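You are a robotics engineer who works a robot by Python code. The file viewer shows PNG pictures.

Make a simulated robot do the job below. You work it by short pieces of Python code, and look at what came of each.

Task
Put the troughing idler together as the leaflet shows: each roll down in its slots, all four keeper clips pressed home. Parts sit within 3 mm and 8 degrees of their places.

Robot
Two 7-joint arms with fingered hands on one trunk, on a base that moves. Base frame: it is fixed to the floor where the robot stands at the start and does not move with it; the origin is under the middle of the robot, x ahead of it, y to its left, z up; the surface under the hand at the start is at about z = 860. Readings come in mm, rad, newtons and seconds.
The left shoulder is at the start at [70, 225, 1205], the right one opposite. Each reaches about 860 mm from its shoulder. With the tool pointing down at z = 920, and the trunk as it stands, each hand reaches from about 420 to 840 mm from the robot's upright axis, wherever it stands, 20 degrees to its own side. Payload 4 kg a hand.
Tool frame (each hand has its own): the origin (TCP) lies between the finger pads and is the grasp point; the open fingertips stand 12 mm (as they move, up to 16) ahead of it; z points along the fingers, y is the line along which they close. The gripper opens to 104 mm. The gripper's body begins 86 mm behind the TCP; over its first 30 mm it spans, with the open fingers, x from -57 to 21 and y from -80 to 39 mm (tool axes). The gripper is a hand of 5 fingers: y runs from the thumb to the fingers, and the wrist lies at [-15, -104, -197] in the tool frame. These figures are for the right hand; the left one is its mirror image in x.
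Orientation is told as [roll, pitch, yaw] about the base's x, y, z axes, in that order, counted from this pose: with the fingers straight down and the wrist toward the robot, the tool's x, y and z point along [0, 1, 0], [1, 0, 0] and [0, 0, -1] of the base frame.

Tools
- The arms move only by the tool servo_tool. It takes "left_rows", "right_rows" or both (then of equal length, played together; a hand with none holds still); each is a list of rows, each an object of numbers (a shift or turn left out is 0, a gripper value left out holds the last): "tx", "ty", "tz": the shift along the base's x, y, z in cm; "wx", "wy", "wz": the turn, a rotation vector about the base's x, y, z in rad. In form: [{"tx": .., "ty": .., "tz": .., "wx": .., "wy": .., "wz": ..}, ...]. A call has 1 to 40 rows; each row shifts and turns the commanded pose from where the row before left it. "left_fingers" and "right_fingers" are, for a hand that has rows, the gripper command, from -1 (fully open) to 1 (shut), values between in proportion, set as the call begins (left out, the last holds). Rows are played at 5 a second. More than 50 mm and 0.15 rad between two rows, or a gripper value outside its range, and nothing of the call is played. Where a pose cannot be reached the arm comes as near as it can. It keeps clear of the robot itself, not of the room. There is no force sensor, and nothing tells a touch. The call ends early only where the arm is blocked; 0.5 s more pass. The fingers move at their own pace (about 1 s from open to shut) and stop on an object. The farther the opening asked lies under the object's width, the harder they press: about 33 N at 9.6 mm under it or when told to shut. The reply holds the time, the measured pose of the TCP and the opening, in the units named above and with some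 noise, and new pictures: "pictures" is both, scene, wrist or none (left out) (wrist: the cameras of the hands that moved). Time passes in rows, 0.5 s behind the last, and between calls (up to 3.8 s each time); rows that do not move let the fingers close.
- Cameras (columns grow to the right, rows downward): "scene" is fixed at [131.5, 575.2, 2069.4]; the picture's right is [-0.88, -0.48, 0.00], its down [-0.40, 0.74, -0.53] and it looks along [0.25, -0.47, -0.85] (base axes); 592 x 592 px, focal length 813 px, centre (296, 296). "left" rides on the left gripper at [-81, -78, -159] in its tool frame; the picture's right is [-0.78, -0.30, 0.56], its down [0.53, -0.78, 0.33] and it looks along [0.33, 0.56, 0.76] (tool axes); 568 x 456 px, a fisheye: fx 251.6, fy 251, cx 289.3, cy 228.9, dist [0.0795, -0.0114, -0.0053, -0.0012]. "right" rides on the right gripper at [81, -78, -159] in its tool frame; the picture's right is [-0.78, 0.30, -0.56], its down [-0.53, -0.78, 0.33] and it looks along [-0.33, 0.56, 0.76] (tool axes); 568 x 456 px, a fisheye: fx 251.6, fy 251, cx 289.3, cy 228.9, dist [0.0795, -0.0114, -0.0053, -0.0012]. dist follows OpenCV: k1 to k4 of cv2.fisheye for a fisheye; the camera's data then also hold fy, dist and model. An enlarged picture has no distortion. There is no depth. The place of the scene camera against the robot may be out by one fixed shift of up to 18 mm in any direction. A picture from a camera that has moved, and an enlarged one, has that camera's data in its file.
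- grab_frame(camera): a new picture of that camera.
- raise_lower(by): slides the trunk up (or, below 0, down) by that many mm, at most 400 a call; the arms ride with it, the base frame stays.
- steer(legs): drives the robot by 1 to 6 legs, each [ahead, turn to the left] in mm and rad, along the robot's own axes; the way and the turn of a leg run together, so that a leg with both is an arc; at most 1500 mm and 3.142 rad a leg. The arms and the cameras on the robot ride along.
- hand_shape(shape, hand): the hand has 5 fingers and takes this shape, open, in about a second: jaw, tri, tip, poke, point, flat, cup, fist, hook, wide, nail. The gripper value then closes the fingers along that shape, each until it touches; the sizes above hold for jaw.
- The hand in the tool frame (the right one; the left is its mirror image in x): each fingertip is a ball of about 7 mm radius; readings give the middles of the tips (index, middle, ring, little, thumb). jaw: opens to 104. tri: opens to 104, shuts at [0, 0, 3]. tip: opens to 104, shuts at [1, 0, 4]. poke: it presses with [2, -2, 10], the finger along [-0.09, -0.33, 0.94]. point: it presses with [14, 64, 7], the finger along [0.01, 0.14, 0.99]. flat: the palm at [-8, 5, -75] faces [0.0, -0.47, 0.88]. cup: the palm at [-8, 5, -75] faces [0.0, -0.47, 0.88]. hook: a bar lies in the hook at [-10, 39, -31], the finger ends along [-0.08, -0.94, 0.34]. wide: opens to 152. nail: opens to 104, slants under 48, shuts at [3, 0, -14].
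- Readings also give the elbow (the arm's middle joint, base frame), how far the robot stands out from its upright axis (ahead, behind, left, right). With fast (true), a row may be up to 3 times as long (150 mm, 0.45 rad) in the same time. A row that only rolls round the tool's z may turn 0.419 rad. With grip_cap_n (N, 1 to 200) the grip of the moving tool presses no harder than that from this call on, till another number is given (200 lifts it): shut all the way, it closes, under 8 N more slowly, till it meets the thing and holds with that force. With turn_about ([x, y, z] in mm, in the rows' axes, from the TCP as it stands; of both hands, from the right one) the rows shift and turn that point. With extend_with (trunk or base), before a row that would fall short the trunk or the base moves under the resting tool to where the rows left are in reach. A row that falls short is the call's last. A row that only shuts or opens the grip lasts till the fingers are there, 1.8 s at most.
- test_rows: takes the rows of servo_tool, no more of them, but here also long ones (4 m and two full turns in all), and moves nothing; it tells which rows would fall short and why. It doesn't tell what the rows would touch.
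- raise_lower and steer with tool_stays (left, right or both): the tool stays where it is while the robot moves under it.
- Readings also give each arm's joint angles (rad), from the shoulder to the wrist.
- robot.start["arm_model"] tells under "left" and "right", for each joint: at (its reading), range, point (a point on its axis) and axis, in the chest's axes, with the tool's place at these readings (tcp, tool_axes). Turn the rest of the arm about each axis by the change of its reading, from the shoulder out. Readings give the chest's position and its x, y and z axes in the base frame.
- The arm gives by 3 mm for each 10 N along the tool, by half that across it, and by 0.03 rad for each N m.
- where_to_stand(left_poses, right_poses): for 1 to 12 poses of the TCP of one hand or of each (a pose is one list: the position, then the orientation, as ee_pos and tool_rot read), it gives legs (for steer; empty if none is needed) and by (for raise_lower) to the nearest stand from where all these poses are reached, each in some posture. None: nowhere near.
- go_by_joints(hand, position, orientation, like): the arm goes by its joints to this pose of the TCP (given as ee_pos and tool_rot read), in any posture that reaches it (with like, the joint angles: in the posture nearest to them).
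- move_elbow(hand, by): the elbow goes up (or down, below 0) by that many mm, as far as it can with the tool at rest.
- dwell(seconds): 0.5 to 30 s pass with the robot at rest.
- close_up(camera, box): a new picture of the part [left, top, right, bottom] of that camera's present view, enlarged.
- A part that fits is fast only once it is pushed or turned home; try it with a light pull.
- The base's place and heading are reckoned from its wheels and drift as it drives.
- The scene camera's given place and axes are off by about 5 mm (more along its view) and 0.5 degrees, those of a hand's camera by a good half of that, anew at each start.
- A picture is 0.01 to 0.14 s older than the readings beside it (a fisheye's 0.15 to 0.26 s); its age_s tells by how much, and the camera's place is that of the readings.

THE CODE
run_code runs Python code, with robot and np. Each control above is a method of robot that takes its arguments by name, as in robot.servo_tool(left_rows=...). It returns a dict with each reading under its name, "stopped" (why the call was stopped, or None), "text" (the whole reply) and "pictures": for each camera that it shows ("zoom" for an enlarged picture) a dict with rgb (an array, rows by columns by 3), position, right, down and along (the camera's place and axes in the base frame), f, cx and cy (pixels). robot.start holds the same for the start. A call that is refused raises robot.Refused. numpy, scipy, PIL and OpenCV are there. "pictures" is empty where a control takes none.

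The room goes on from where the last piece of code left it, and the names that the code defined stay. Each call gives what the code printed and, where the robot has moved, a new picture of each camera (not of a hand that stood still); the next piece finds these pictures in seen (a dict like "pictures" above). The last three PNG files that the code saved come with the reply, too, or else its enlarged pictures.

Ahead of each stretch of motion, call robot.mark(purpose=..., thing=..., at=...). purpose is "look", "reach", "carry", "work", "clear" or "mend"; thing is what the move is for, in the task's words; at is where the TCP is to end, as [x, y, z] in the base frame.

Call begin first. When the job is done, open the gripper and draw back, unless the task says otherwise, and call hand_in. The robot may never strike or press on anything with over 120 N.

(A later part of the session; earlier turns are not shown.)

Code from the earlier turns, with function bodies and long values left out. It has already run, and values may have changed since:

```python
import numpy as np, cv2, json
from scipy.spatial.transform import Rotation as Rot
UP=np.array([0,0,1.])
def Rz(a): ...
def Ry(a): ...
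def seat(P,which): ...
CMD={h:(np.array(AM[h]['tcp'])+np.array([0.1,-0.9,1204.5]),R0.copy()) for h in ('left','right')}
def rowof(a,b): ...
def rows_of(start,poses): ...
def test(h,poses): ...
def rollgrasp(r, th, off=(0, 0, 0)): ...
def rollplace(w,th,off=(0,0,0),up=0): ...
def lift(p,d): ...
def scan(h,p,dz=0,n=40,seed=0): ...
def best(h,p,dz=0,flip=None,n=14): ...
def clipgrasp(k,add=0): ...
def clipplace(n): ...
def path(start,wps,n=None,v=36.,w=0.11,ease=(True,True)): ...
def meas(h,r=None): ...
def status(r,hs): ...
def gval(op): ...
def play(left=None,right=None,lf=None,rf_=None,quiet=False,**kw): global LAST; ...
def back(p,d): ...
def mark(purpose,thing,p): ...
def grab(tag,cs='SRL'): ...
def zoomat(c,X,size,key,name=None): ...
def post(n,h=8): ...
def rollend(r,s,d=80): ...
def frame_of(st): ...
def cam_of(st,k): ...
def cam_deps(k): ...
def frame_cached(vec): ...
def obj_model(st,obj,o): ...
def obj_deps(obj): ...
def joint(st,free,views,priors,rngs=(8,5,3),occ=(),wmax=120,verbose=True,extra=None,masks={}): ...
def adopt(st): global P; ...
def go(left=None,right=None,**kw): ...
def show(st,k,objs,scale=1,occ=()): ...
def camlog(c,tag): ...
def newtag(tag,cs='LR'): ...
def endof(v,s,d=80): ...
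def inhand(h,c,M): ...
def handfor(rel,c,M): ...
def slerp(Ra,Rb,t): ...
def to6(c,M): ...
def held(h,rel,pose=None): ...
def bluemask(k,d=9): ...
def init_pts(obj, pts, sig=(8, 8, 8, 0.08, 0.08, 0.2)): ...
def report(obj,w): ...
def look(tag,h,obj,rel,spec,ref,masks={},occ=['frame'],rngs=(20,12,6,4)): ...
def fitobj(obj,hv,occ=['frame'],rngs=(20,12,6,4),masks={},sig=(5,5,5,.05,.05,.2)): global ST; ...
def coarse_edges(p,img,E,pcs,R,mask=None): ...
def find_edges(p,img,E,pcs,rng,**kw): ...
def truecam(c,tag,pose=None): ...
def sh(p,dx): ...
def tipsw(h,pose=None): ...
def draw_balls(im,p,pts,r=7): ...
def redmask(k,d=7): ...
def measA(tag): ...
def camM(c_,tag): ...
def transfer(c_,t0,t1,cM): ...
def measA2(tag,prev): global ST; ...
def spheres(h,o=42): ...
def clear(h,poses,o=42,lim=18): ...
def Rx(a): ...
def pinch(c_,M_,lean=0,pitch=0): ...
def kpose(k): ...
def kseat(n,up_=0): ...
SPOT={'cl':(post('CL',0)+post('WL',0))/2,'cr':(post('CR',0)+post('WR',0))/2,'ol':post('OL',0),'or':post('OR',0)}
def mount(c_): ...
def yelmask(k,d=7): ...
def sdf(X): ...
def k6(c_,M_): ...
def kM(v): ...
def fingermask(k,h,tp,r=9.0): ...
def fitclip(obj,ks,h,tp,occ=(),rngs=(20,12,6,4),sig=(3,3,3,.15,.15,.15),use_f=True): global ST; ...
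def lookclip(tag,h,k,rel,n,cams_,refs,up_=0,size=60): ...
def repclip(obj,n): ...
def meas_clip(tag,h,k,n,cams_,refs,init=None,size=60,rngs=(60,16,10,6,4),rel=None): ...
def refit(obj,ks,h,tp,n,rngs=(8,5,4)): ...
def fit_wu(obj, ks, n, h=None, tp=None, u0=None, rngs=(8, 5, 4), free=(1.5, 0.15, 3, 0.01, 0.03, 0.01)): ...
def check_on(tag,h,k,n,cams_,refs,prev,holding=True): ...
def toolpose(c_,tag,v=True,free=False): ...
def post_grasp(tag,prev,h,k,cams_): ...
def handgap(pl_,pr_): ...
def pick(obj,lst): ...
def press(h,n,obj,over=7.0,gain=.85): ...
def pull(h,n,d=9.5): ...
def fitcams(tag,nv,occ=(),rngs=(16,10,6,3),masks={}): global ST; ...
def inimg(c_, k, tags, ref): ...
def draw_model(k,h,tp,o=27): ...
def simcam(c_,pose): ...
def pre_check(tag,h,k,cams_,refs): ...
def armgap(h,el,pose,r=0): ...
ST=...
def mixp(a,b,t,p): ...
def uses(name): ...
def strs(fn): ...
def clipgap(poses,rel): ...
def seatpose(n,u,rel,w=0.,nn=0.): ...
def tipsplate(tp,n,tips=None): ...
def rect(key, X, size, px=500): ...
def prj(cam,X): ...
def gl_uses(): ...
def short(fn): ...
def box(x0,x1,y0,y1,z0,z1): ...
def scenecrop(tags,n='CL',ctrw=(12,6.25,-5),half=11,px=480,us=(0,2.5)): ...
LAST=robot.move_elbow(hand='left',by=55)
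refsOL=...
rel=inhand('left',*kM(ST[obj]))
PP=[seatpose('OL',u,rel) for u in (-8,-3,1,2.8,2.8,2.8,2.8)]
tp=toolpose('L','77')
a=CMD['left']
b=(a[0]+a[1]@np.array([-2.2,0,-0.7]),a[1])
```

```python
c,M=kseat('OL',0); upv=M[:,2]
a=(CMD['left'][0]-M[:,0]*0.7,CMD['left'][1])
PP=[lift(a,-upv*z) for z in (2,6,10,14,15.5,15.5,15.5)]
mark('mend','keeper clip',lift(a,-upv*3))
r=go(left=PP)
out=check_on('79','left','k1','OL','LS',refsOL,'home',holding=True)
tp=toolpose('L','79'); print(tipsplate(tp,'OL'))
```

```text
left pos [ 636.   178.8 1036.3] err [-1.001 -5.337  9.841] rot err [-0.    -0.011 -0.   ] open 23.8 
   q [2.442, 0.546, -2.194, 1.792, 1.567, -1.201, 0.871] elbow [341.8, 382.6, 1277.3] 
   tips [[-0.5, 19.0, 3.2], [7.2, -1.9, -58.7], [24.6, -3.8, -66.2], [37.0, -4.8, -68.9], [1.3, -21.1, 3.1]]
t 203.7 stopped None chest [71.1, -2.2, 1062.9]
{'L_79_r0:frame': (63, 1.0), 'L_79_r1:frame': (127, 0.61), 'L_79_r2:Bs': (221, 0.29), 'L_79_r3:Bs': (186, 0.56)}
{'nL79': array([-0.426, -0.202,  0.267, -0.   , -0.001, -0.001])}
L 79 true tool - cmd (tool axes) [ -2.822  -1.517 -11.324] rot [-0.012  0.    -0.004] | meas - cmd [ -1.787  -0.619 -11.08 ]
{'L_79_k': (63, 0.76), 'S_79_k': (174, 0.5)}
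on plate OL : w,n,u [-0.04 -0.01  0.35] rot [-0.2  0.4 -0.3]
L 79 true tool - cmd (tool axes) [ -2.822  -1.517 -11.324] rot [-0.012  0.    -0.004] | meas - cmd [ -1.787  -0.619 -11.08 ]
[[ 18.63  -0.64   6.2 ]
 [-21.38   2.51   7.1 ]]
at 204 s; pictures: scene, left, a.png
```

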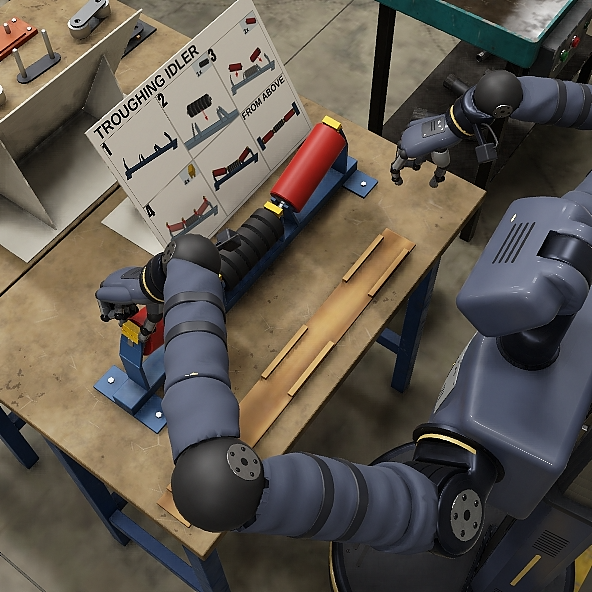

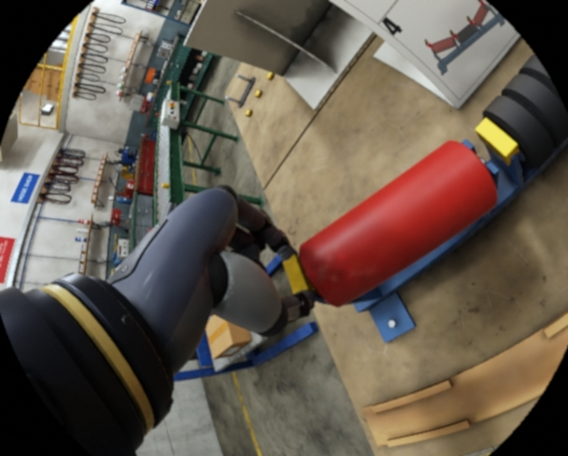

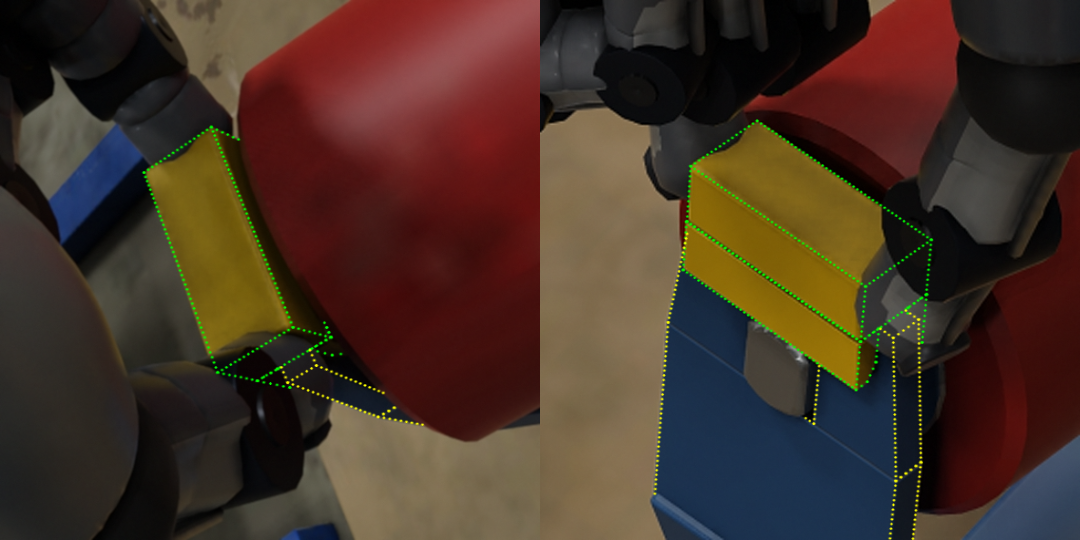

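```python
a=CMD['left']
PP=[lift(a,upv*z) for z in (5,9.5,12,13.4,13.4,13.4,13.4)]
mark('work','keeper clip',PP[-1])
r=go(left=PP)
out=check_on('80','left','k1','OL','LS',refsOL,'home',holding=True)
tp=toolpose('L','80'); print(tipsplate(tp,'OL'))
```

```text
left pos [ 635.8  178.  1039.3] err [-0.627 -1.592  0.249] rot err [-0.002  0.001  0.001] open 23.8 
   q [2.443, 0.541, -2.183, 1.782, 1.585, -1.218, 0.86] elbow [339.2, 379.8, 1275.7] 
   tips [[-0.5, 19.0, 3.2], [7.2, -1.9, -58.7], [24.6, -3.8, -66.2], [37.0, -4.8, -68.9], [1.3, -21.1, 3.1]]
t 205.2 stopped None chest [73.3, -0.7, 1062.7]
{'L_80_r0:frame': (60, 0.57), 'L_80_r1:frame': (122, 0.61), 'L_80_r2:Bs': (223, 0.3), 'L_80_r3:Bs': (184, 0.41)}
{'nL80': array([ 0.79 , -0.354, -0.423, -0.   , -0.001, -0.001])}
L 80 true tool - cmd (tool axes) [-1.986 -0.787 -0.43 ] rot [ 0.001 -0.001 -0.003] | meas - cmd [-1.491 -0.393 -0.782]
{'L_80_k': (64, 0.63), 'S_80_k': (175, 0.78)}
on plate OL : w,n,u [0.03 0.34 1.46] rot [-1.8  1.3 -0.4]
L 80 true tool - cmd (tool axes) [-1.986 -0.787 -0.43 ] rot [ 0.001 -0.001 -0.003] | meas - cmd [-1.491 -0.393 -0.782]
[[ 18.98   0.13   8.43]
 [-21.01   3.29   9.87]]
at 205 s; pictures: scene, a.png
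```

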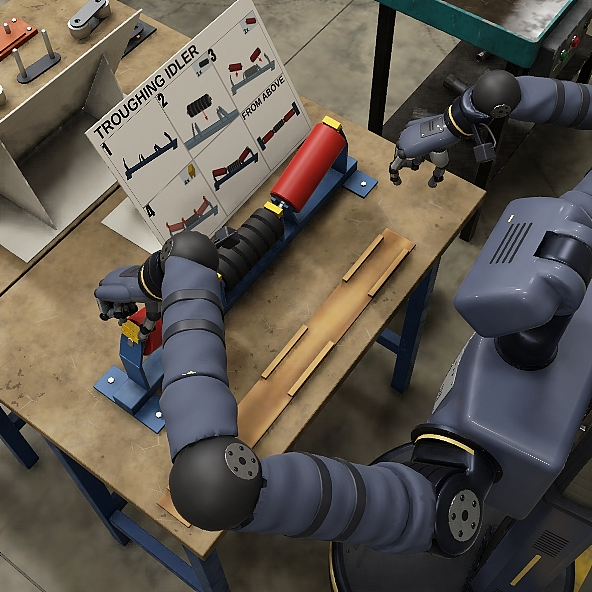

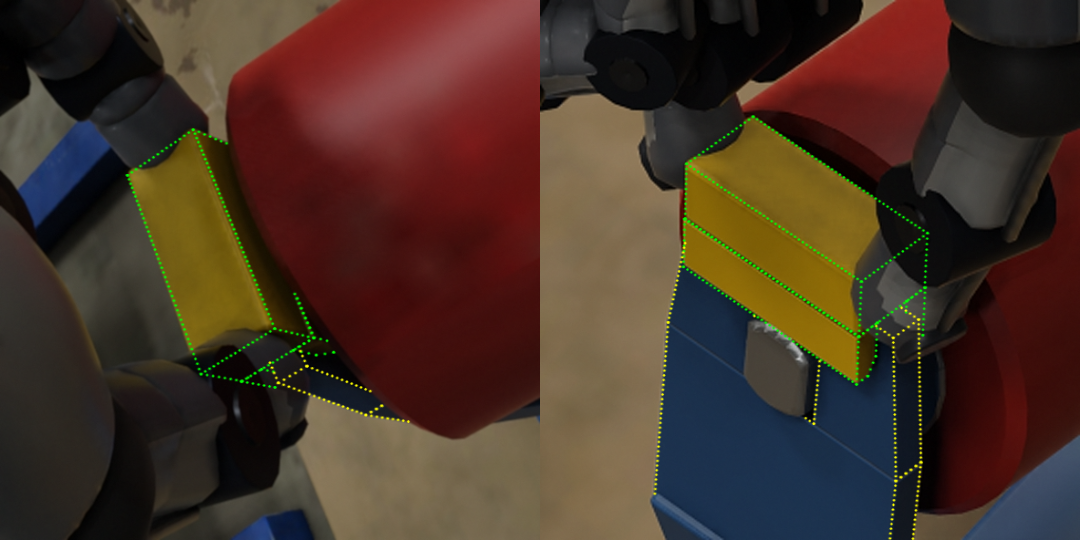

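```python
a=CMD['left']
PP=[lift(a,-upv*z) for z in (4,7.5,7.5,4.5,2.8)]
mark('mend','keeper clip',PP[-1])
r=go(left=PP)
out=check_on('81','left','k1','OL','LS',refsOL,'home',holding=True)
tp=toolpose('L','81'); tt=tipsplate(tp,'OL',[[0,0,4.]]); print(tt)
c,M=kseat('OL',0)
d=M@(np.array([0.,0.3,22.5])-tt[0]); print(d)
a=CMD['left']; b=(a[0]+d,a[1])
mark('mend','keeper clip',b)
r=go(left=[a,a,(a[0]+d*0.5,a[1]),b,b],lf=gval(40),grip_cap_n=20)
out=check_on('82','left','k1','OL','LS',refsOL,'home',holding=False)
tp=toolpose('L','82'); print(tipsplate(tp,'OL'),tipsplate(tp,'OL',[[0,0,4.]]))
```

```text
left pos [ 635.7  177.2 1036.3] err [-0.846 -3.342 -0.12 ] rot err [-0.    -0.004  0.002] open 23.8 
   q [2.44, 0.545, -2.182, 1.787, 1.576, -1.216, 0.866] elbow [343.0, 380.5, 1277.3] 
   tips [[-0.5, 19.0, 3.2], [7.2, -1.9, -58.7], [24.6, -3.8, -66.2], [37.0, -4.8, -68.9], [1.3, -21.1, 3.1]]
t 206.4 stopped None chest [73.0, -0.8, 1062.6]
{'L_81_r0:frame': (69, 0.85), 'L_81_r1:frame': (124, 0.68), 'L_81_r2:Bs': (222, 0.31), 'L_81_r3:Bs': (186, 0.44)}
{'nL81': array([ 0.555, -0.505,  0.77 , -0.   , -0.001, -0.001])}
L 81 true tool - cmd (tool axes) [-2.649 -0.95  -1.312] rot [-0.003 -0.001 -0.003] | meas - cmd [-3.274 -0.333 -1.033]
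{'L_81_k': (62, 0.69), 'S_81_k': (175, 0.55)}
on plate OL : w,n,u [-0.08 -0.    0.34] rot [-0.4  0.9 -0.5]
L 81 true tool - cmd (tool axes) [-2.649 -0.95  -1.312] rot [-0.003 -0.001 -0.003] | meas - cmd [-3.274 -0.333 -1.033]
[[-0.15  0.62  6.36]]
[-0.58  -5.792 15.058]
left pos [ 634.9  174.5 1051.2] err [-1.066 -0.25  -0.278] rot err [-0.001  0.002 -0.001] open 41.8 
   q [2.452, 0.534, -2.159, 1.761, 1.606, -1.243, 0.84] elbow [342.2, 379.6, 1281.7] 
   tips [[0.7, 27.6, 4.2], [7.3, -4.1, -47.1], [24.3, -6.5, -55.5], [36.0, -9.1, -61.8], [-0.7, -27.0, 3.3]]
t 208.6 stopped None chest [72.7, -1.0, 1062.2]
{'L_82_r0:frame': (65, 0.6), 'L_82_r1:frame': (125, 0.54), 'L_82_r2:Bs': (221, 0.34), 'L_82_r3:Bs': (190, 0.44)}
{'nL82': array([ 0.051, -0.415,  0.27 , -0.001, -0.001, -0.002])}
L 82 true tool - cmd (tool axes) [-1.038 -1.609 -0.18 ] rot [-0.    -0.001 -0.001] | meas - cmd [-0.491 -1.004  0.165]
{'L_82_k': (162, 0.72), 'S_82_k': (285, 0.55)}
on plate OL : w,n,u [-0.03  0.04  0.46] rot [ 0.5  0.1 -0.5]
L 82 true tool - cmd (tool axes) [-1.038 -1.609 -0.18 ] rot [-0.    -0.001 -0.001] | meas - cmd [-0.491 -1.004  0.165]
[[ 26.94   1.62  20.29]
 [-27.62   2.22  22.95]] [[-0.64  1.93 21.38]]
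at 209 s; pictures: scene, left, a.png
```

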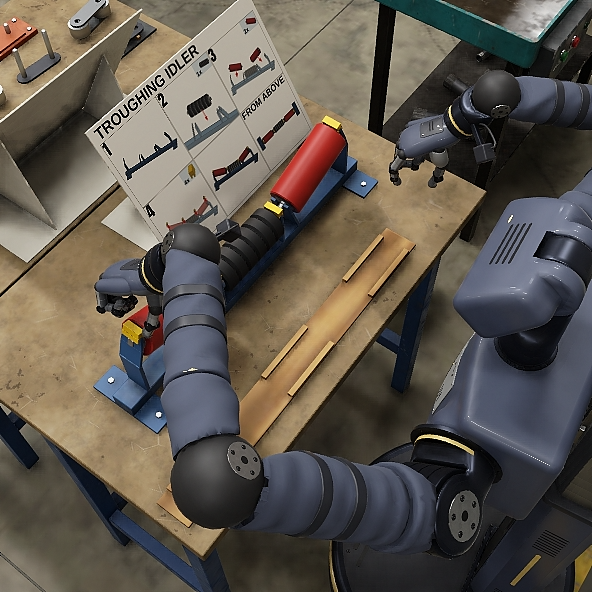

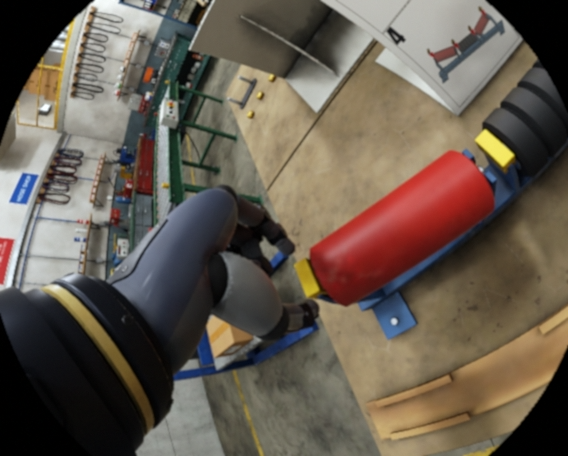

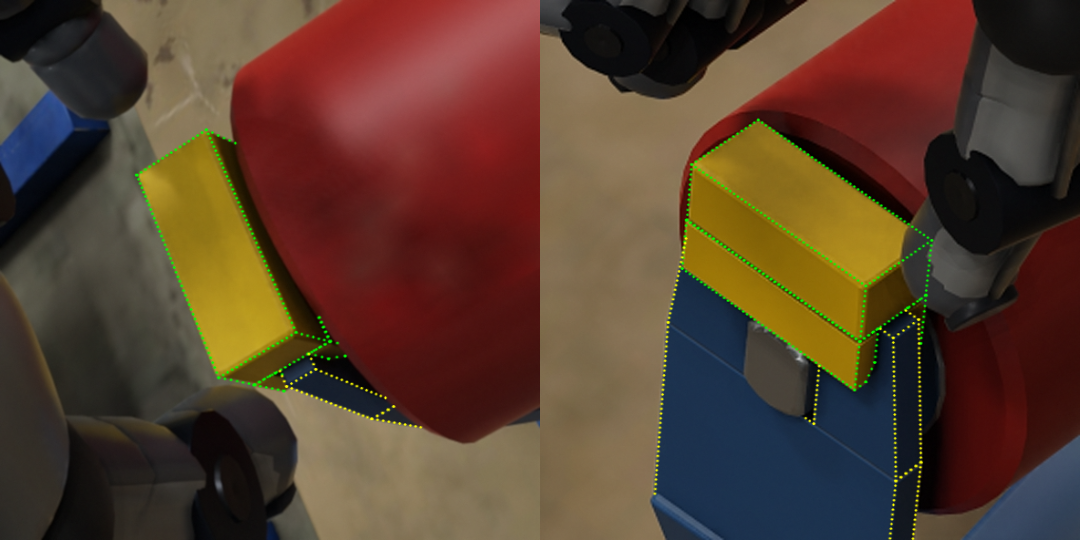

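```python
c,M=kseat('OL',0); upv=M[:,2]
a=(CMD['left'][0]+M@np.array([0.2,-0.4,0]),CMD['left'][1])
PP=[a,a]+[lift(a,-upv*z) for z in (2,5.5,10,14.5,18,19.3,19.3,19.3,19.3)]
mark('work','keeper clip',lift(a,-upv*3.8))
r=go(left=PP,lf=1.0,grip_cap_n=20)
out=check_on('83','left','k1','OL','LS',refsOL,'home',holding=False)
tp=toolpose('L','83'); print(tipsplate(tp,'OL'))
```

```text
left pos [ 636.8  173.9 1047.7] err [-0.144 -6.999 14.496] rot err [-0.006 -0.024 -0.002] open 0.1 
   q [2.45, 0.541, -2.176, 1.778, 1.576, -1.213, 0.862] elbow [341.2, 377.7, 1279.3] 
   tips [[-2.2, 1.9, 5.0], [8.2, -2.6, -58.9], [24.3, -3.8, -66.7], [36.8, -4.8, -71.7], [2.8, -5.3, 3.0]]
t 212.6 stopped None chest [70.0, -2.0, 1062.9]
{'L_83_r0:frame': (74, 0.57), 'L_83_r1:frame': (128, 0.63), 'L_83_r2:Bs': (223, 0.32), 'L_83_r3:Bs': (195, 0.41)}
{'nL83': array([-0.414,  0.926,  0.21 , -0.001, -0.001, -0.001])}
L 83 true tool - cmd (tool axes) [ -1.357  -0.913 -16.523] rot [-0.022 -0.003 -0.006] | meas - cmd [ -1.626   0.273 -16.013]
{'L_83_k': (120, 0.71), 'S_83_k': (279, 0.78)}
on plate OL : w,n,u [ 0.06 -0.02  0.19] rot [ 0.2 -1.2 -0.3]
L 83 true tool - cmd (tool axes) [ -1.357  -0.913 -16.523] rot [-0.022 -0.003 -0.006] | meas - cmd [ -1.626   0.273 -16.013]
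[[ 2.68 -1.04 17.39]
 [-4.34  4.19 19.43]]
at 213 s; pictures: scene, left, a.png
```

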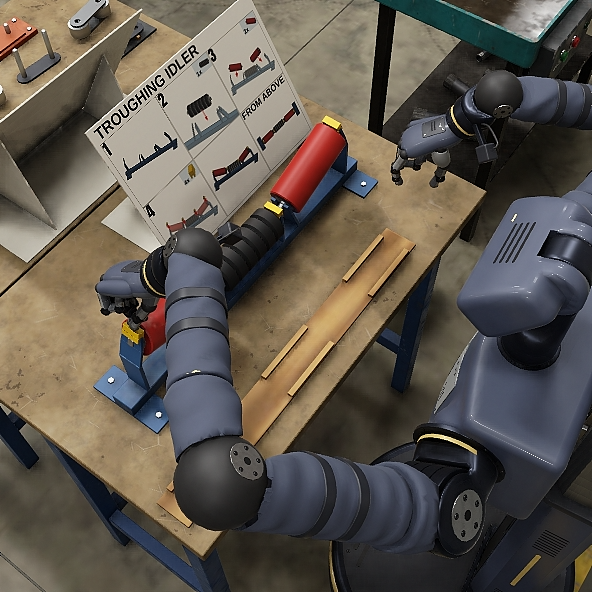

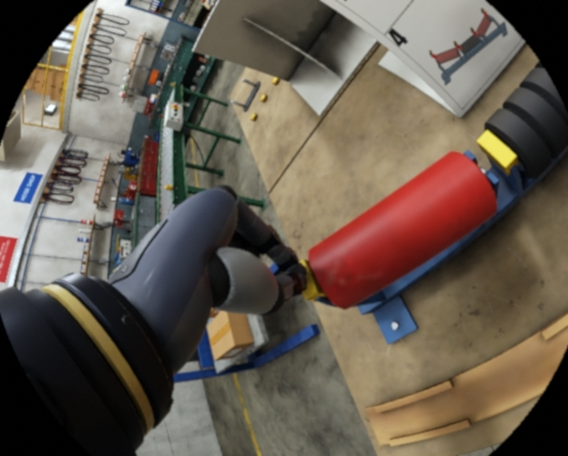

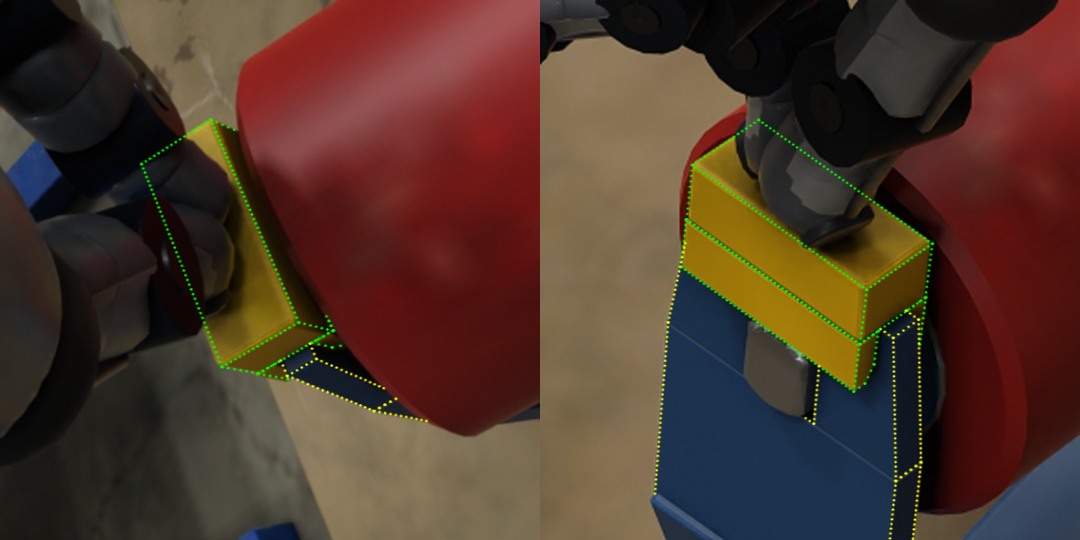

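```python
a=CMD['left']
PP=[lift(a,upv*z) for z in (8,15,19.5)]
mark('work','keeper clip',PP[-1])
r=go(left=PP)
# tips when free stood at (w,n,u) = (-0.64,1.93,21.38) for the pose before the press
a=CMD['left']; d=M@np.array([0.4,-1.4,7.3-22.1]); b=(a[0]+d,a[1])
mark('reach','keeper clip',b)
r=go(left=[a,a,a,(a[0]+d*0.3,a[1]),(a[0]+d*0.75,a[1]),b,b],lf=gval(40))
out=check_on('84','left','k1','OL','LS',refsOL,'home',holding=False)
tp=toolpose('L','84'); print(tipsplate(tp,'OL'))
```

```text
left pos [ 636.2  173.8 1051.7] err [ 0.091 -0.485  0.171] rot err [-0.001  0.001  0.001] open 0.1 
   q [2.45, 0.531, -2.162, 1.756, 1.607, -1.241, 0.838] elbow [340.0, 376.5, 1282.1] 
   tips [[-2.2, 1.9, 5.0], [8.2, -2.6, -58.9], [24.3, -3.8, -66.7], [36.8, -4.8, -71.7], [2.8, -5.3, 3.0]]
t 213.7 stopped None chest [73.4, -0.2, 1061.3]
left pos [ 636.8  177.8 1038.3] err [-0.175 -0.149  1.158] rot err [-0.001  0.001  0.001] open 39.6 
   q [2.433, 0.543, -2.173, 1.78, 1.574, -1.223, 0.862] elbow [342.9, 378.3, 1278.1] 
   tips [[0.1, 26.6, 5.0], [9.3, -3.6, -47.1], [24.5, -7.0, -55.9], [37.4, -8.2, -63.3], [-0.2, -28.0, 3.3]]
t 216.1 stopped None chest [73.5, -0.1, 1061.4]
{'L_84_r0:frame': (65, 0.66), 'L_84_r1:frame': (122, 0.58), 'L_84_r2:Bs': (222, 0.32), 'L_84_r3:Bs': (187, 0.42)}
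{'nL84': array([-1.265, -0.588, -0.069, -0.   , -0.   , -0.001])}
L 84 true tool - cmd (tool axes) [-0.013 -1.05  -1.826] rot [-0.001  0.    -0.002] | meas - cmd [ 0.225 -0.201 -1.141]
{'L_84_k': (152, 0.74), 'S_84_k': (276, 0.55)}
on plate OL : w,n,u [-0.05  0.02  0.47] rot [ 0.5 -0.1 -0.6]
L 84 true tool - cmd (tool axes) [-0.013 -1.05  -1.826] rot [-0.001  0.    -0.002] | meas - cmd [ 0.225 -0.201 -1.141]
[[ 27.15   0.29   6.56]
 [-27.35   1.94   9.99]]
at 216 s; pictures: scene, left, a.png
```

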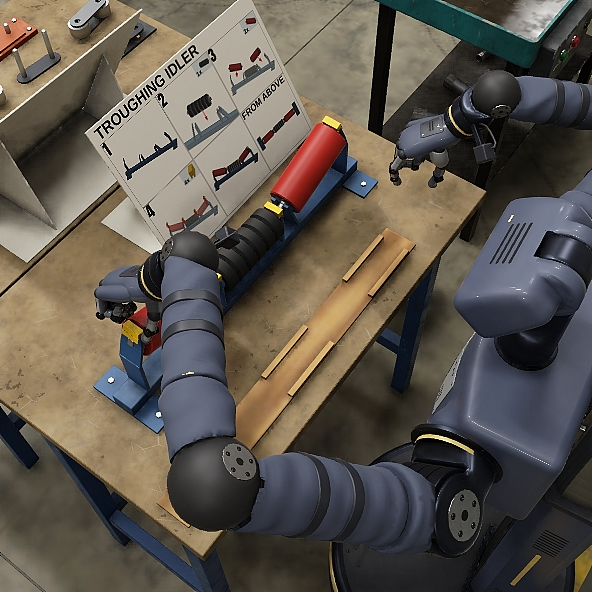

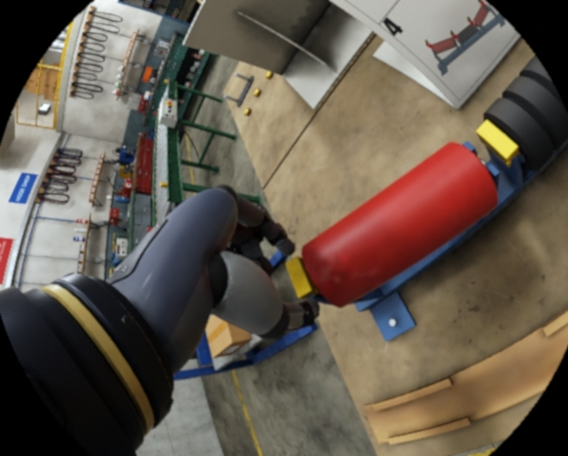

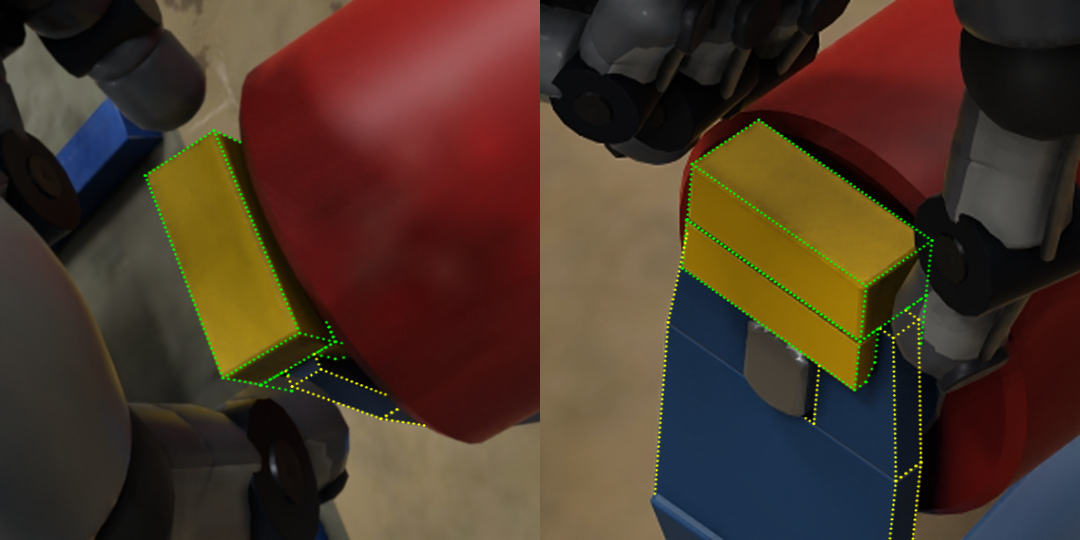

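```python
a=CMD['left']; b=(a[0]+M@np.array([0,-0.6,-1.4]),a[1])
mark('work','keeper clip',lift(b,upv*2.4))
r=go(left=[b,b,b,b,b],lf=1.0,grip_cap_n=20)
out=check_on('85','left','k1','OL','LS',refsOL,'home',holding=True)
tp=toolpose('L','85'); print(tipsplate(tp,'OL'))
PP=[lift(b,upv*z) for z in (1.2,2.4,2.4,2.4,2.4)]
r=go(left=PP)
out=check_on('86','left','k1','OL','LS',refsOL,'home',holding=True)
tp=toolpose('L','86'); print(tipsplate(tp,'OL'))
```

```text
left pos [ 637.6  178.2 1035.2] err [ 0.636  0.335 -0.422] rot err [-0.001  0.001  0.002] open 26.9 
   q [2.431, 0.543, -2.175, 1.784, 1.571, -1.222, 0.867] elbow [344.1, 382.1, 1278.0] 
   tips [[-1.4, 18.4, 3.2], [9.1, -4.1, -52.5], [24.6, -7.2, -59.8], [35.9, -8.5, -65.9], [0.0, -21.6, 3.2]]
t 217.6 stopped None chest [73.4, 0.0, 1061.4]
{'L_85_r0:frame': (58, 0.68), 'L_85_r1:frame': (122, 0.57), 'L_85_r2:Bs': (224, 0.25), 'L_85_r3:Bs': (184, 0.5)}
{'nL85': array([ 0.132, -0.789,  0.327, -0.   ,  0.   , -0.002])}
L 85 true tool - cmd (tool axes) [-0.178 -1.225 -0.261] rot [-0.001  0.001 -0.002] | meas - cmd [0.267 0.596 0.517]
{'L_85_k': (60, 0.68), 'S_85_k': (182, 0.52)}
on plate OL : w,n,u [-0.   -0.06  0.33] rot [ 0.6 -0.3 -0.3]
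L 85 true tool - cmd (tool axes) [-0.178 -1.225 -0.261] rot [-0.001  0.001 -0.002] | meas - cmd [0.267 0.596 0.517]
[[ 18.73  -1.66   5.66]
 [-21.18   1.13   6.93]]
left pos [ 637.4  178.  1035.6] err [ 0.539  0.949 -2.277] rot err [-0.003  0.003 -0.   ] open 26.5 
   q [2.431, 0.543, -2.173, 1.784, 1.573, -1.225, 0.866] elbow [345.3, 379.5, 1277.1] 
   tips [[-1.4, 18.4, 3.2], [8.7, -2.6, -59.0], [24.6, -4.5, -65.2], [37.8, -5.4, -69.8], [0.0, -21.6, 3.2]]
t 218.7 stopped None chest [73.6, 1.2, 1062.6]
{'L_86_r0:frame': (53, 0.52), 'L_86_r1:frame': (121, 0.57), 'L_86_r2:Bs': (219, 0.29), 'L_86_r3:Bs': (188, 0.43)}
{'nL86': array([-0.101,  0.313,  0.349, -0.001, -0.001, -0.001])}
L 86 true tool - cmd (tool axes) [-0.35  -1.221  1.57 ] rot [ 0.001 -0.    -0.001] | meas - cmd [0.196 0.489 2.47 ]
{'L_86_k': (61, 0.83), 'S_86_k': (186, 0.9)}
on plate OL : w,n,u [-0.04 -0.01  0.22] rot [ 0.1 -0.9 -0.5]
L 86 true tool - cmd (tool axes) [-0.35  -1.221  1.57 ] rot [ 0.001 -0.    -0.001] | meas - cmd [0.196 0.489 2.47 ]
[[ 18.66  -1.86   6.21]
 [-21.24   0.98   7.53]]
at 219 s; pictures: scene, left, a.png
```

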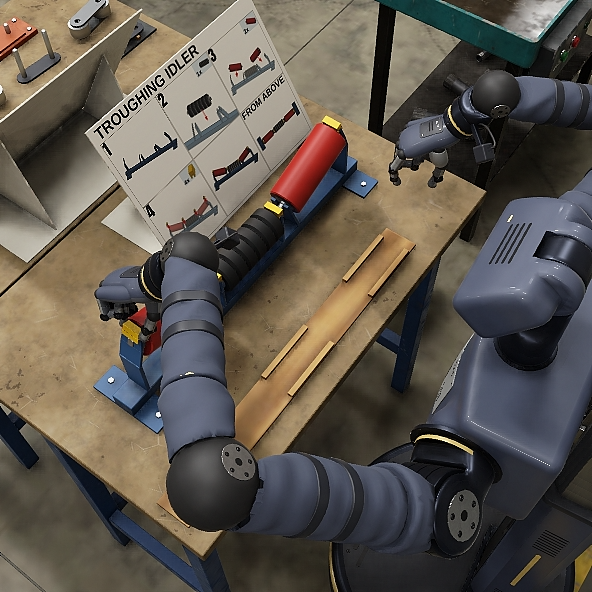

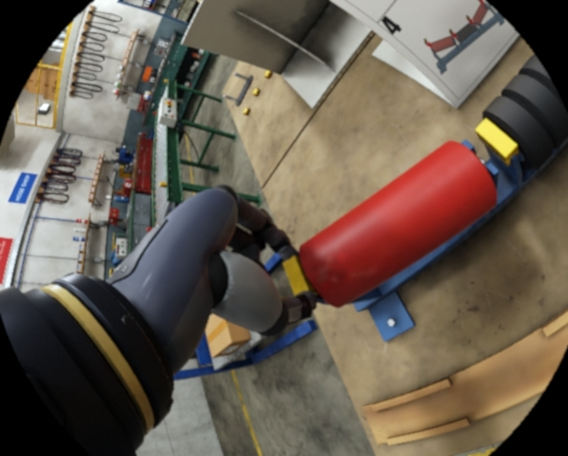

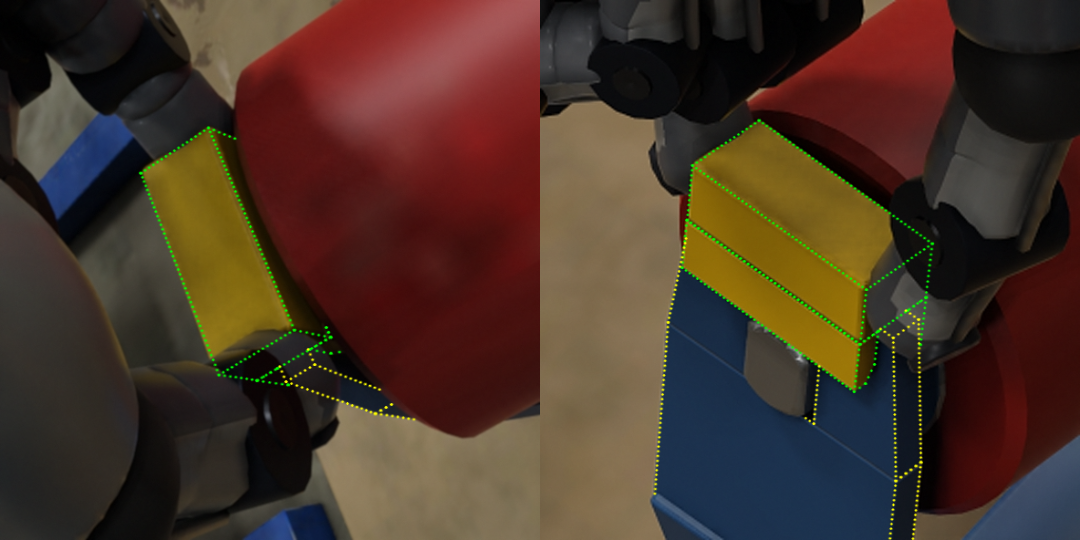

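```python
ST['k1s']=ST['k1_84']
def tool_at(n,lean,u,nn=0.,w=0.):
    c,M=kseat(n,0); R=pinch(c,M,lean)[1]
    return (c+M@np.array([w,nn,u])-R[:,2]*4.0,R)
for n in ('OR','CR'):
    for lean in (0,3,5):
        p=tool_at(n,lean,7)
        print(n,lean,p[0].round(1),p[1][:,2].round(3),clear('right',[p],40,lim=14))
print(CMD['right'][0],meas('right')[0], LAST['right_joint angles'])
hR=tool_at('OR',3,27)
a=CMD['right']
wps=[mixp(a,hR,0.45,[465,-330,1035]),mixp(a,hR,0.85,[535,-320,1066]),hR]
PR=path(a,wps)
for q_ in PR: print(q_[0].round(0),end=' ')
print(clear('right',PR,20,lim=30))
hC=tool_at('CR',4,27)
PR2=path(hR,[lift(hR,kseat('OR',0)[1][:,2]*15),mixp(hR,hC,0.5,[582,-235,1052]),mixp(hR,hC,0.95,[592,-165,1015]),hC])
for q_ in PR2: print(q_[0].round(0),end=' ')
print(clear('right',PR2,40,lim=30))
print(robot.test_rows(right_rows=rows_of(a,PR+[tool_at('OR',3,0),hR]+PR2+[tool_at('CR',4,0)]))['text'][:400])
```

```text
OR 0 [ 572.  -322.8 1037.2] [-0.043 -0.339 -0.94 ] {'itip-As': 4.5, 'itip-OR': 4.1, 'ttip-As': 4.9, 'ttip-OR': 4.7, 'index-As': 9.1, 'index-OR': 11.8, 'thumb-As': 9.8, 'thumb-OR': 12.1}
OR 3 [ 572.  -323.  1037.3] [-0.037 -0.29  -0.956] {'itip-As': 4.5, 'itip-OR': 4.1, 'ttip-As': 4.9, 'ttip-OR': 4.7, 'index-As': 9.4, 'index-OR': 11.8, 'thumb-As': 10.1, 'thumb-OR': 12.0}
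OR 5 [ 571.9 -323.1 1037.3] [-0.032 -0.257 -0.966] {'itip-As': 4.5, 'itip-OR': 4.1, 'ttip-As': 5.0, 'ttip-OR': 4.7, 'index-As': 9.6, 'index-OR': 11.8, 'thumb-As': 10.2, 'thumb-OR': 12.0}
CR 0 [ 593.2 -154.9  974.6] [ 0.  0. -1.] {'itip-Cs': 5.2, 'itip-CR': 4.1, 'itip-WR': 10.7, 'ttip-Cs': 5.7, 'ttip-CR': 4.7, 'ttip-WR': 10.8, 'index-Cs': 10.0, 'index-CR': 11.8, 'curl-As': 12.5, 'thumb-Cs': 10.6, 'thumb-CR': 12.1, 'thumb-WR': 13.8}
CR 3 [ 593.2 -155.1  974.6] [ 0.007  0.052 -0.999] {'itip-Cs': 5.2, 'itip-CR': 4.1, 'itip-WR': 10.7, 'ttip-Cs': 5.7, 'ttip-CR': 4.7, 'ttip-WR': 10.8, 'index-Cs': 10.3, 'index-CR': 11.8, 'curl-As': 10.5, 'thumb-Cs': 10.9, 'thumb-CR': 12.0, 'thumb-WR': 13.4}
CR 5 [ 593.2 -155.2  974.6] [ 0.011  0.086 -0.996] {'itip-Cs': 5.2, 'itip-CR': 4.1, 'itip-WR': 10.7, 'ttip-Cs': 5.8, 'ttip-CR': 4.7, 'ttip-WR': 10.7, 'index-Cs': 10.5, 'index-CR': 11.8, 'index-WR': 14.0, 'curl-As': 8.8, 'thumb-Cs': 11.1, 'thumb-CR': 12.0, 'thumb-WR': 13.2}
[ 408.2 -333.2  963.8] [ 407.7 -332.   964.8] [1.637, 1.847, -1.192, 2.429, -1.36, 1.237, -2.946]
[ 414. -333.  974.] [ 427. -333.  996.] [ 447. -331. 1020.] [ 469. -330. 1038.] [ 493. -326. 1053.] [ 521. -322. 1064.] [ 549. -318. 1064.] [ 566. -317. 1059.] [ 573. -316. 1056.] {'itip-As': 13.0, 'itip-OR': 20.1, 'index-As': 20.3, 'ttip-As': 13.8, 'ttip-OR': 21.1, 'thumb-As': 21.2, 'index-OR': 28.2, 'thumb-OR': 29.1}
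[ 573. -313. 1068.] [ 576. -287. 1066.] [ 580. -255. 1058.] [ 584. -223. 1048.] [ 588. -192. 1035.] [ 592. -168. 1018.] [ 593. -158. 1002.] [ 593. -155.  995.] {'itip-As': 20.6, 'ttip-As': 20.9, 'itip-Cs': 17.6, 'itip-CR': 21.4, 'itip-WR': 20.6, 'ttip-Cs': 18.4, 'ttip-CR': 22.3, 'ttip-WR': 21.3, 'index-As': 25.2, 'thumb-As': 24.5, 'index-Cs': 25.0, 'index-CR': 29.9, 'index-WR': 28.0, 'curl-As': 28.5, 'thumb-Cs': 25.7, 'thumb-WR': 28.1}
every row is in reach
right fingertips at the last pose, as now bent (base frame): [[622.0, -158.0, 965.0], [588.0, -166.0, 1017.0], [582.0, -182.0, 1022.0], [578.0, -193.0, 1028.0], [562.0, -149.0, 966.0]]
at 219 s; pictures: scene
```

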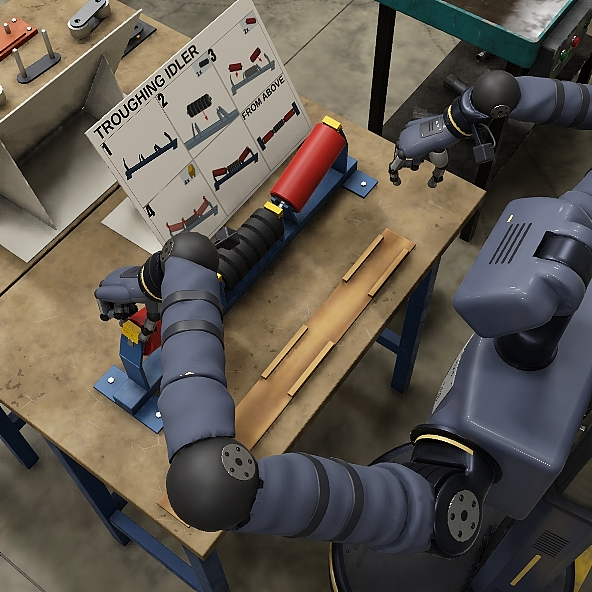

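```python
a=CMD['left']
mark('clear','keeper clip',lift(a,upv*40))
r=go(left=[lift(a,-upv*1.5),lift(a,-upv*1),lift(a,upv*10),lift(a,upv*28)],lf=gval(45))
a=CMD['left']
Rpark=Rot.from_rotvec([0,0,0.25]).as_matrix()@slerp(a[1],pinch(*kseat('CL',0),0)[1],0.6)
park=(np.array([520.,330,1095]),Rpark)
PL=path(a,[mixp(a,park,0.15,[622,185,1092]),mixp(a,park,0.6,[570,255,1102]),park])
print(len(PL),len(PR),clear('left',PL,45,lim=30))
mark('reach','keeper clip',hR)
r=go(left=PL,right=PR+[hR,hR],rf_=1.0,grip_cap_n=20)
refsOR=[('R',SPOT['or']-UP*5,75,'frame'),('R',SPOT['cr'],70,'frame'),('R',endof(ST['As'],-1,45),85,'As'),('R',endof(ST['As'],1,50),80,'As')]
ST['k4_home']=k6(*kseat('OR',.3)); ST['k3_home']=k6(*kseat('CR',.3))
out=check_on('87','right','k4','OR','RS',refsOR,'home',holding=False)
def tipsR(tp,n): return tipsplate(tp,n,[LAST['right_fingertips'][0],LAST['right_fingertips'][4]])
tp=toolpose('R','87'); print(tipsR(tp,'OR'))
```

```text
left pos [ 634.4  166.4 1063.3] err [-1.262 -1.153 -0.89 ] rot err [ 0.    -0.001  0.001] open 45.1 
   q [2.464, 0.508, -2.147, 1.73, 1.635, -1.258, 0.826] elbow [340.3, 370.1, 1286.3] 
   tips [[0.2, 28.6, 4.0], [8.7, -2.4, -48.7], [25.6, -7.7, -59.1], [35.3, -9.4, -65.1], [0.4, -30.2, 2.4]]
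t 220.0 stopped None chest [73.3, 0.7, 1062.3]
9 9 {}
left pos [ 521.4  328.4 1094.7] err [ 1.4 -1.6 -0.3] rot err [ 0.001  0.003 -0.005] open 45.6 
   q [2.642, 1.164, -2.023, 2.044, 1.592, -1.593, 0.843] elbow [224.8, 517.6, 1191.2] 
   tips [[0.2, 28.6, 4.0], [8.9, -3.5, -46.7], [24.5, -7.4, -55.1], [36.4, -8.8, -62.2], [0.4, -30.2, 2.4]]
right pos [ 570.3 -316.8 1056.1] err [-2.52  -0.576  0.049] rot err [-0.002  0.001  0.001] open 0.0 
   q [1.859, 1.03, -1.293, 1.995, -1.936, 1.868, -2.32] elbow [318.8, -499.3, 1123.0] 
   tips [[2.4, 1.5, 4.3], [-8.1, -4.1, -55.7], [-24.8, -7.6, -63.3], [-36.0, -6.5, -69.4], [-2.0, -5.4, 1.8]]
t 222.7 stopped None chest [73.9, -0.1, 1063.5]
{'R_87_r0:frame': (80, 0.42), 'R_87_r1:frame': (129, 0.75), 'R_87_r2:As': (231, 0.2), 'R_87_r3:As': (192, 0.55)}
{'nR87': array([-0.691, -1.133, -0.209,  0.002, -0.001, -0.001])}
R 87 true tool - cmd (tool axes) [ 0.306  0.101 -1.529] rot [ 0.001 -0.001 -0.002] | meas - cmd [-0.863 -2.428  0.212]
{'R_87_k': (120, 0.7), 'S_87_k': (82, 0.8)}
on plate OR : w,n,u [ 0.15 -0.05 -0.11] rot [-0.2  0.7 -0.6]
R 87 true tool - cmd (tool axes) [ 0.306  0.101 -1.529] rot [ 0.001 -0.001 -0.002] | meas - cmd [-0.863 -2.428  0.212]
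[[ 1.59  2.64 28.37]
 [-5.3  -1.9  30.64]]
at 223 s; pictures: scene, right, left, a.png
```

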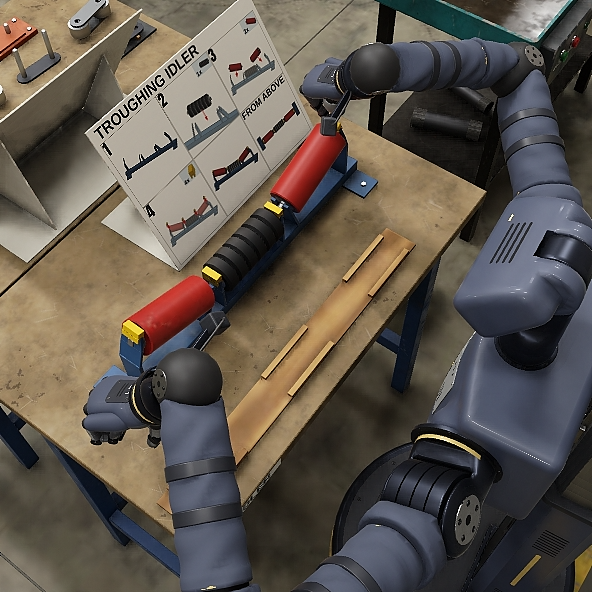

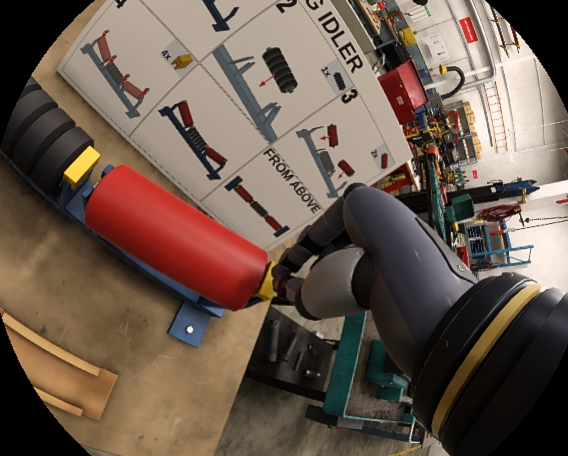

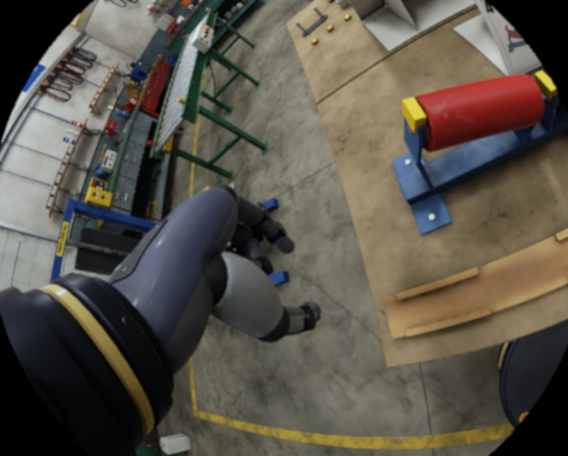

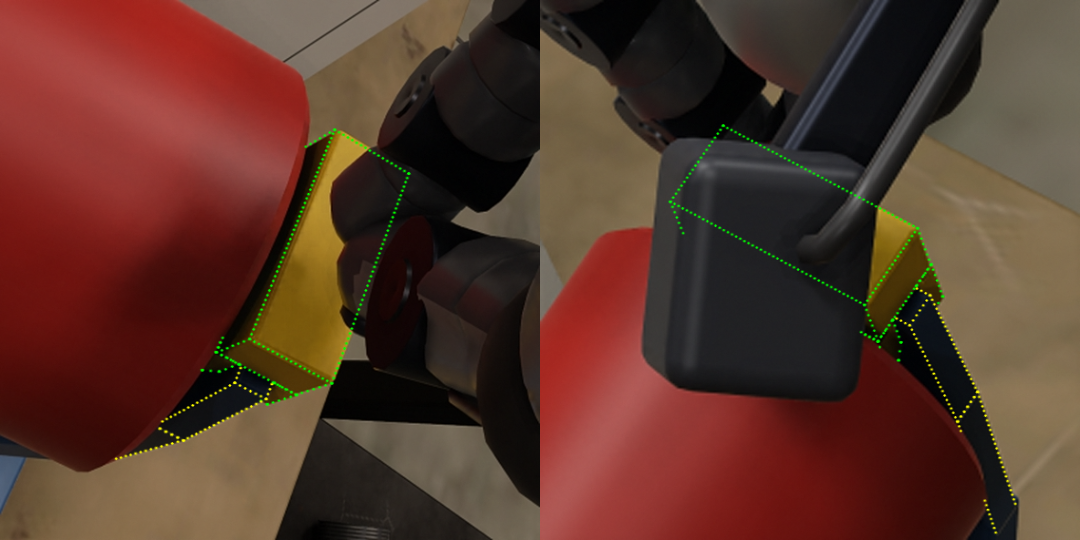

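```python
c,M=kseat('OR',0); upv=M[:,2]
a=(CMD['right'][0]+M@np.array([0.5,-2.2,0]),CMD['right'][1]); aOR=a
PP=[lift(a,-upv*z) for z in (4,9,12.5,17,22,25.5,26.8,26.8,26.8,26.8)]
mark('work','keeper clip',lift(a,-upv*11))
r=go(right=PP)
out=check_on('88','right','k4','OR','RS',refsOR,'home',holding=False)
tp=toolpose('R','88'); print(tipsR(tp,'OR'))
```

```text
right pos [ 571.  -321.1 1048.1] err [-0.909  6.328 16.482] rot err [ 0.001 -0.02  -0.   ] open 0.0 
   q [1.829, 1.066, -1.295, 2.021, -1.962, 1.827, -2.32] elbow [313.4, -503.9, 1111.3] 
   tips [[2.4, 1.5, 4.3], [-7.7, -2.7, -58.2], [-26.3, -5.1, -65.8], [-37.4, -5.4, -71.1], [-3.7, -5.2, 2.7]]
t 224.8 stopped None chest [70.8, 2.9, 1064.8]
{'R_88_r0:frame': (92, 0.39), 'R_88_r1:frame': (128, 0.66), 'R_88_r2:As': (232, 0.28), 'R_88_r3:As': (190, 0.47)}
{'nR88': array([-0.646, -1.076,  0.032,  0.002, -0.   , -0.001])}
R 88 true tool - cmd (tool axes) [  2.556  -0.1   -18.089] rot [-0.02   0.004  0.001] | meas - cmd [  1.079  -1.695 -17.564]
{'R_88_k': (117, 0.48), 'S_88_k': (40, 0.83)}
on plate OR : w,n,u [ 0.21 -0.08 -0.09] rot [-0.6  1.  -0.9]
R 88 true tool - cmd (tool axes) [  2.556  -0.1   -18.089] rot [-0.02   0.004  0.001] | meas - cmd [  1.079  -1.695 -17.564]
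[[ 1.99  1.83 18.27]
 [-4.75 -4.33 19.39]]
at 225 s; pictures: scene, right, left, a.png
```

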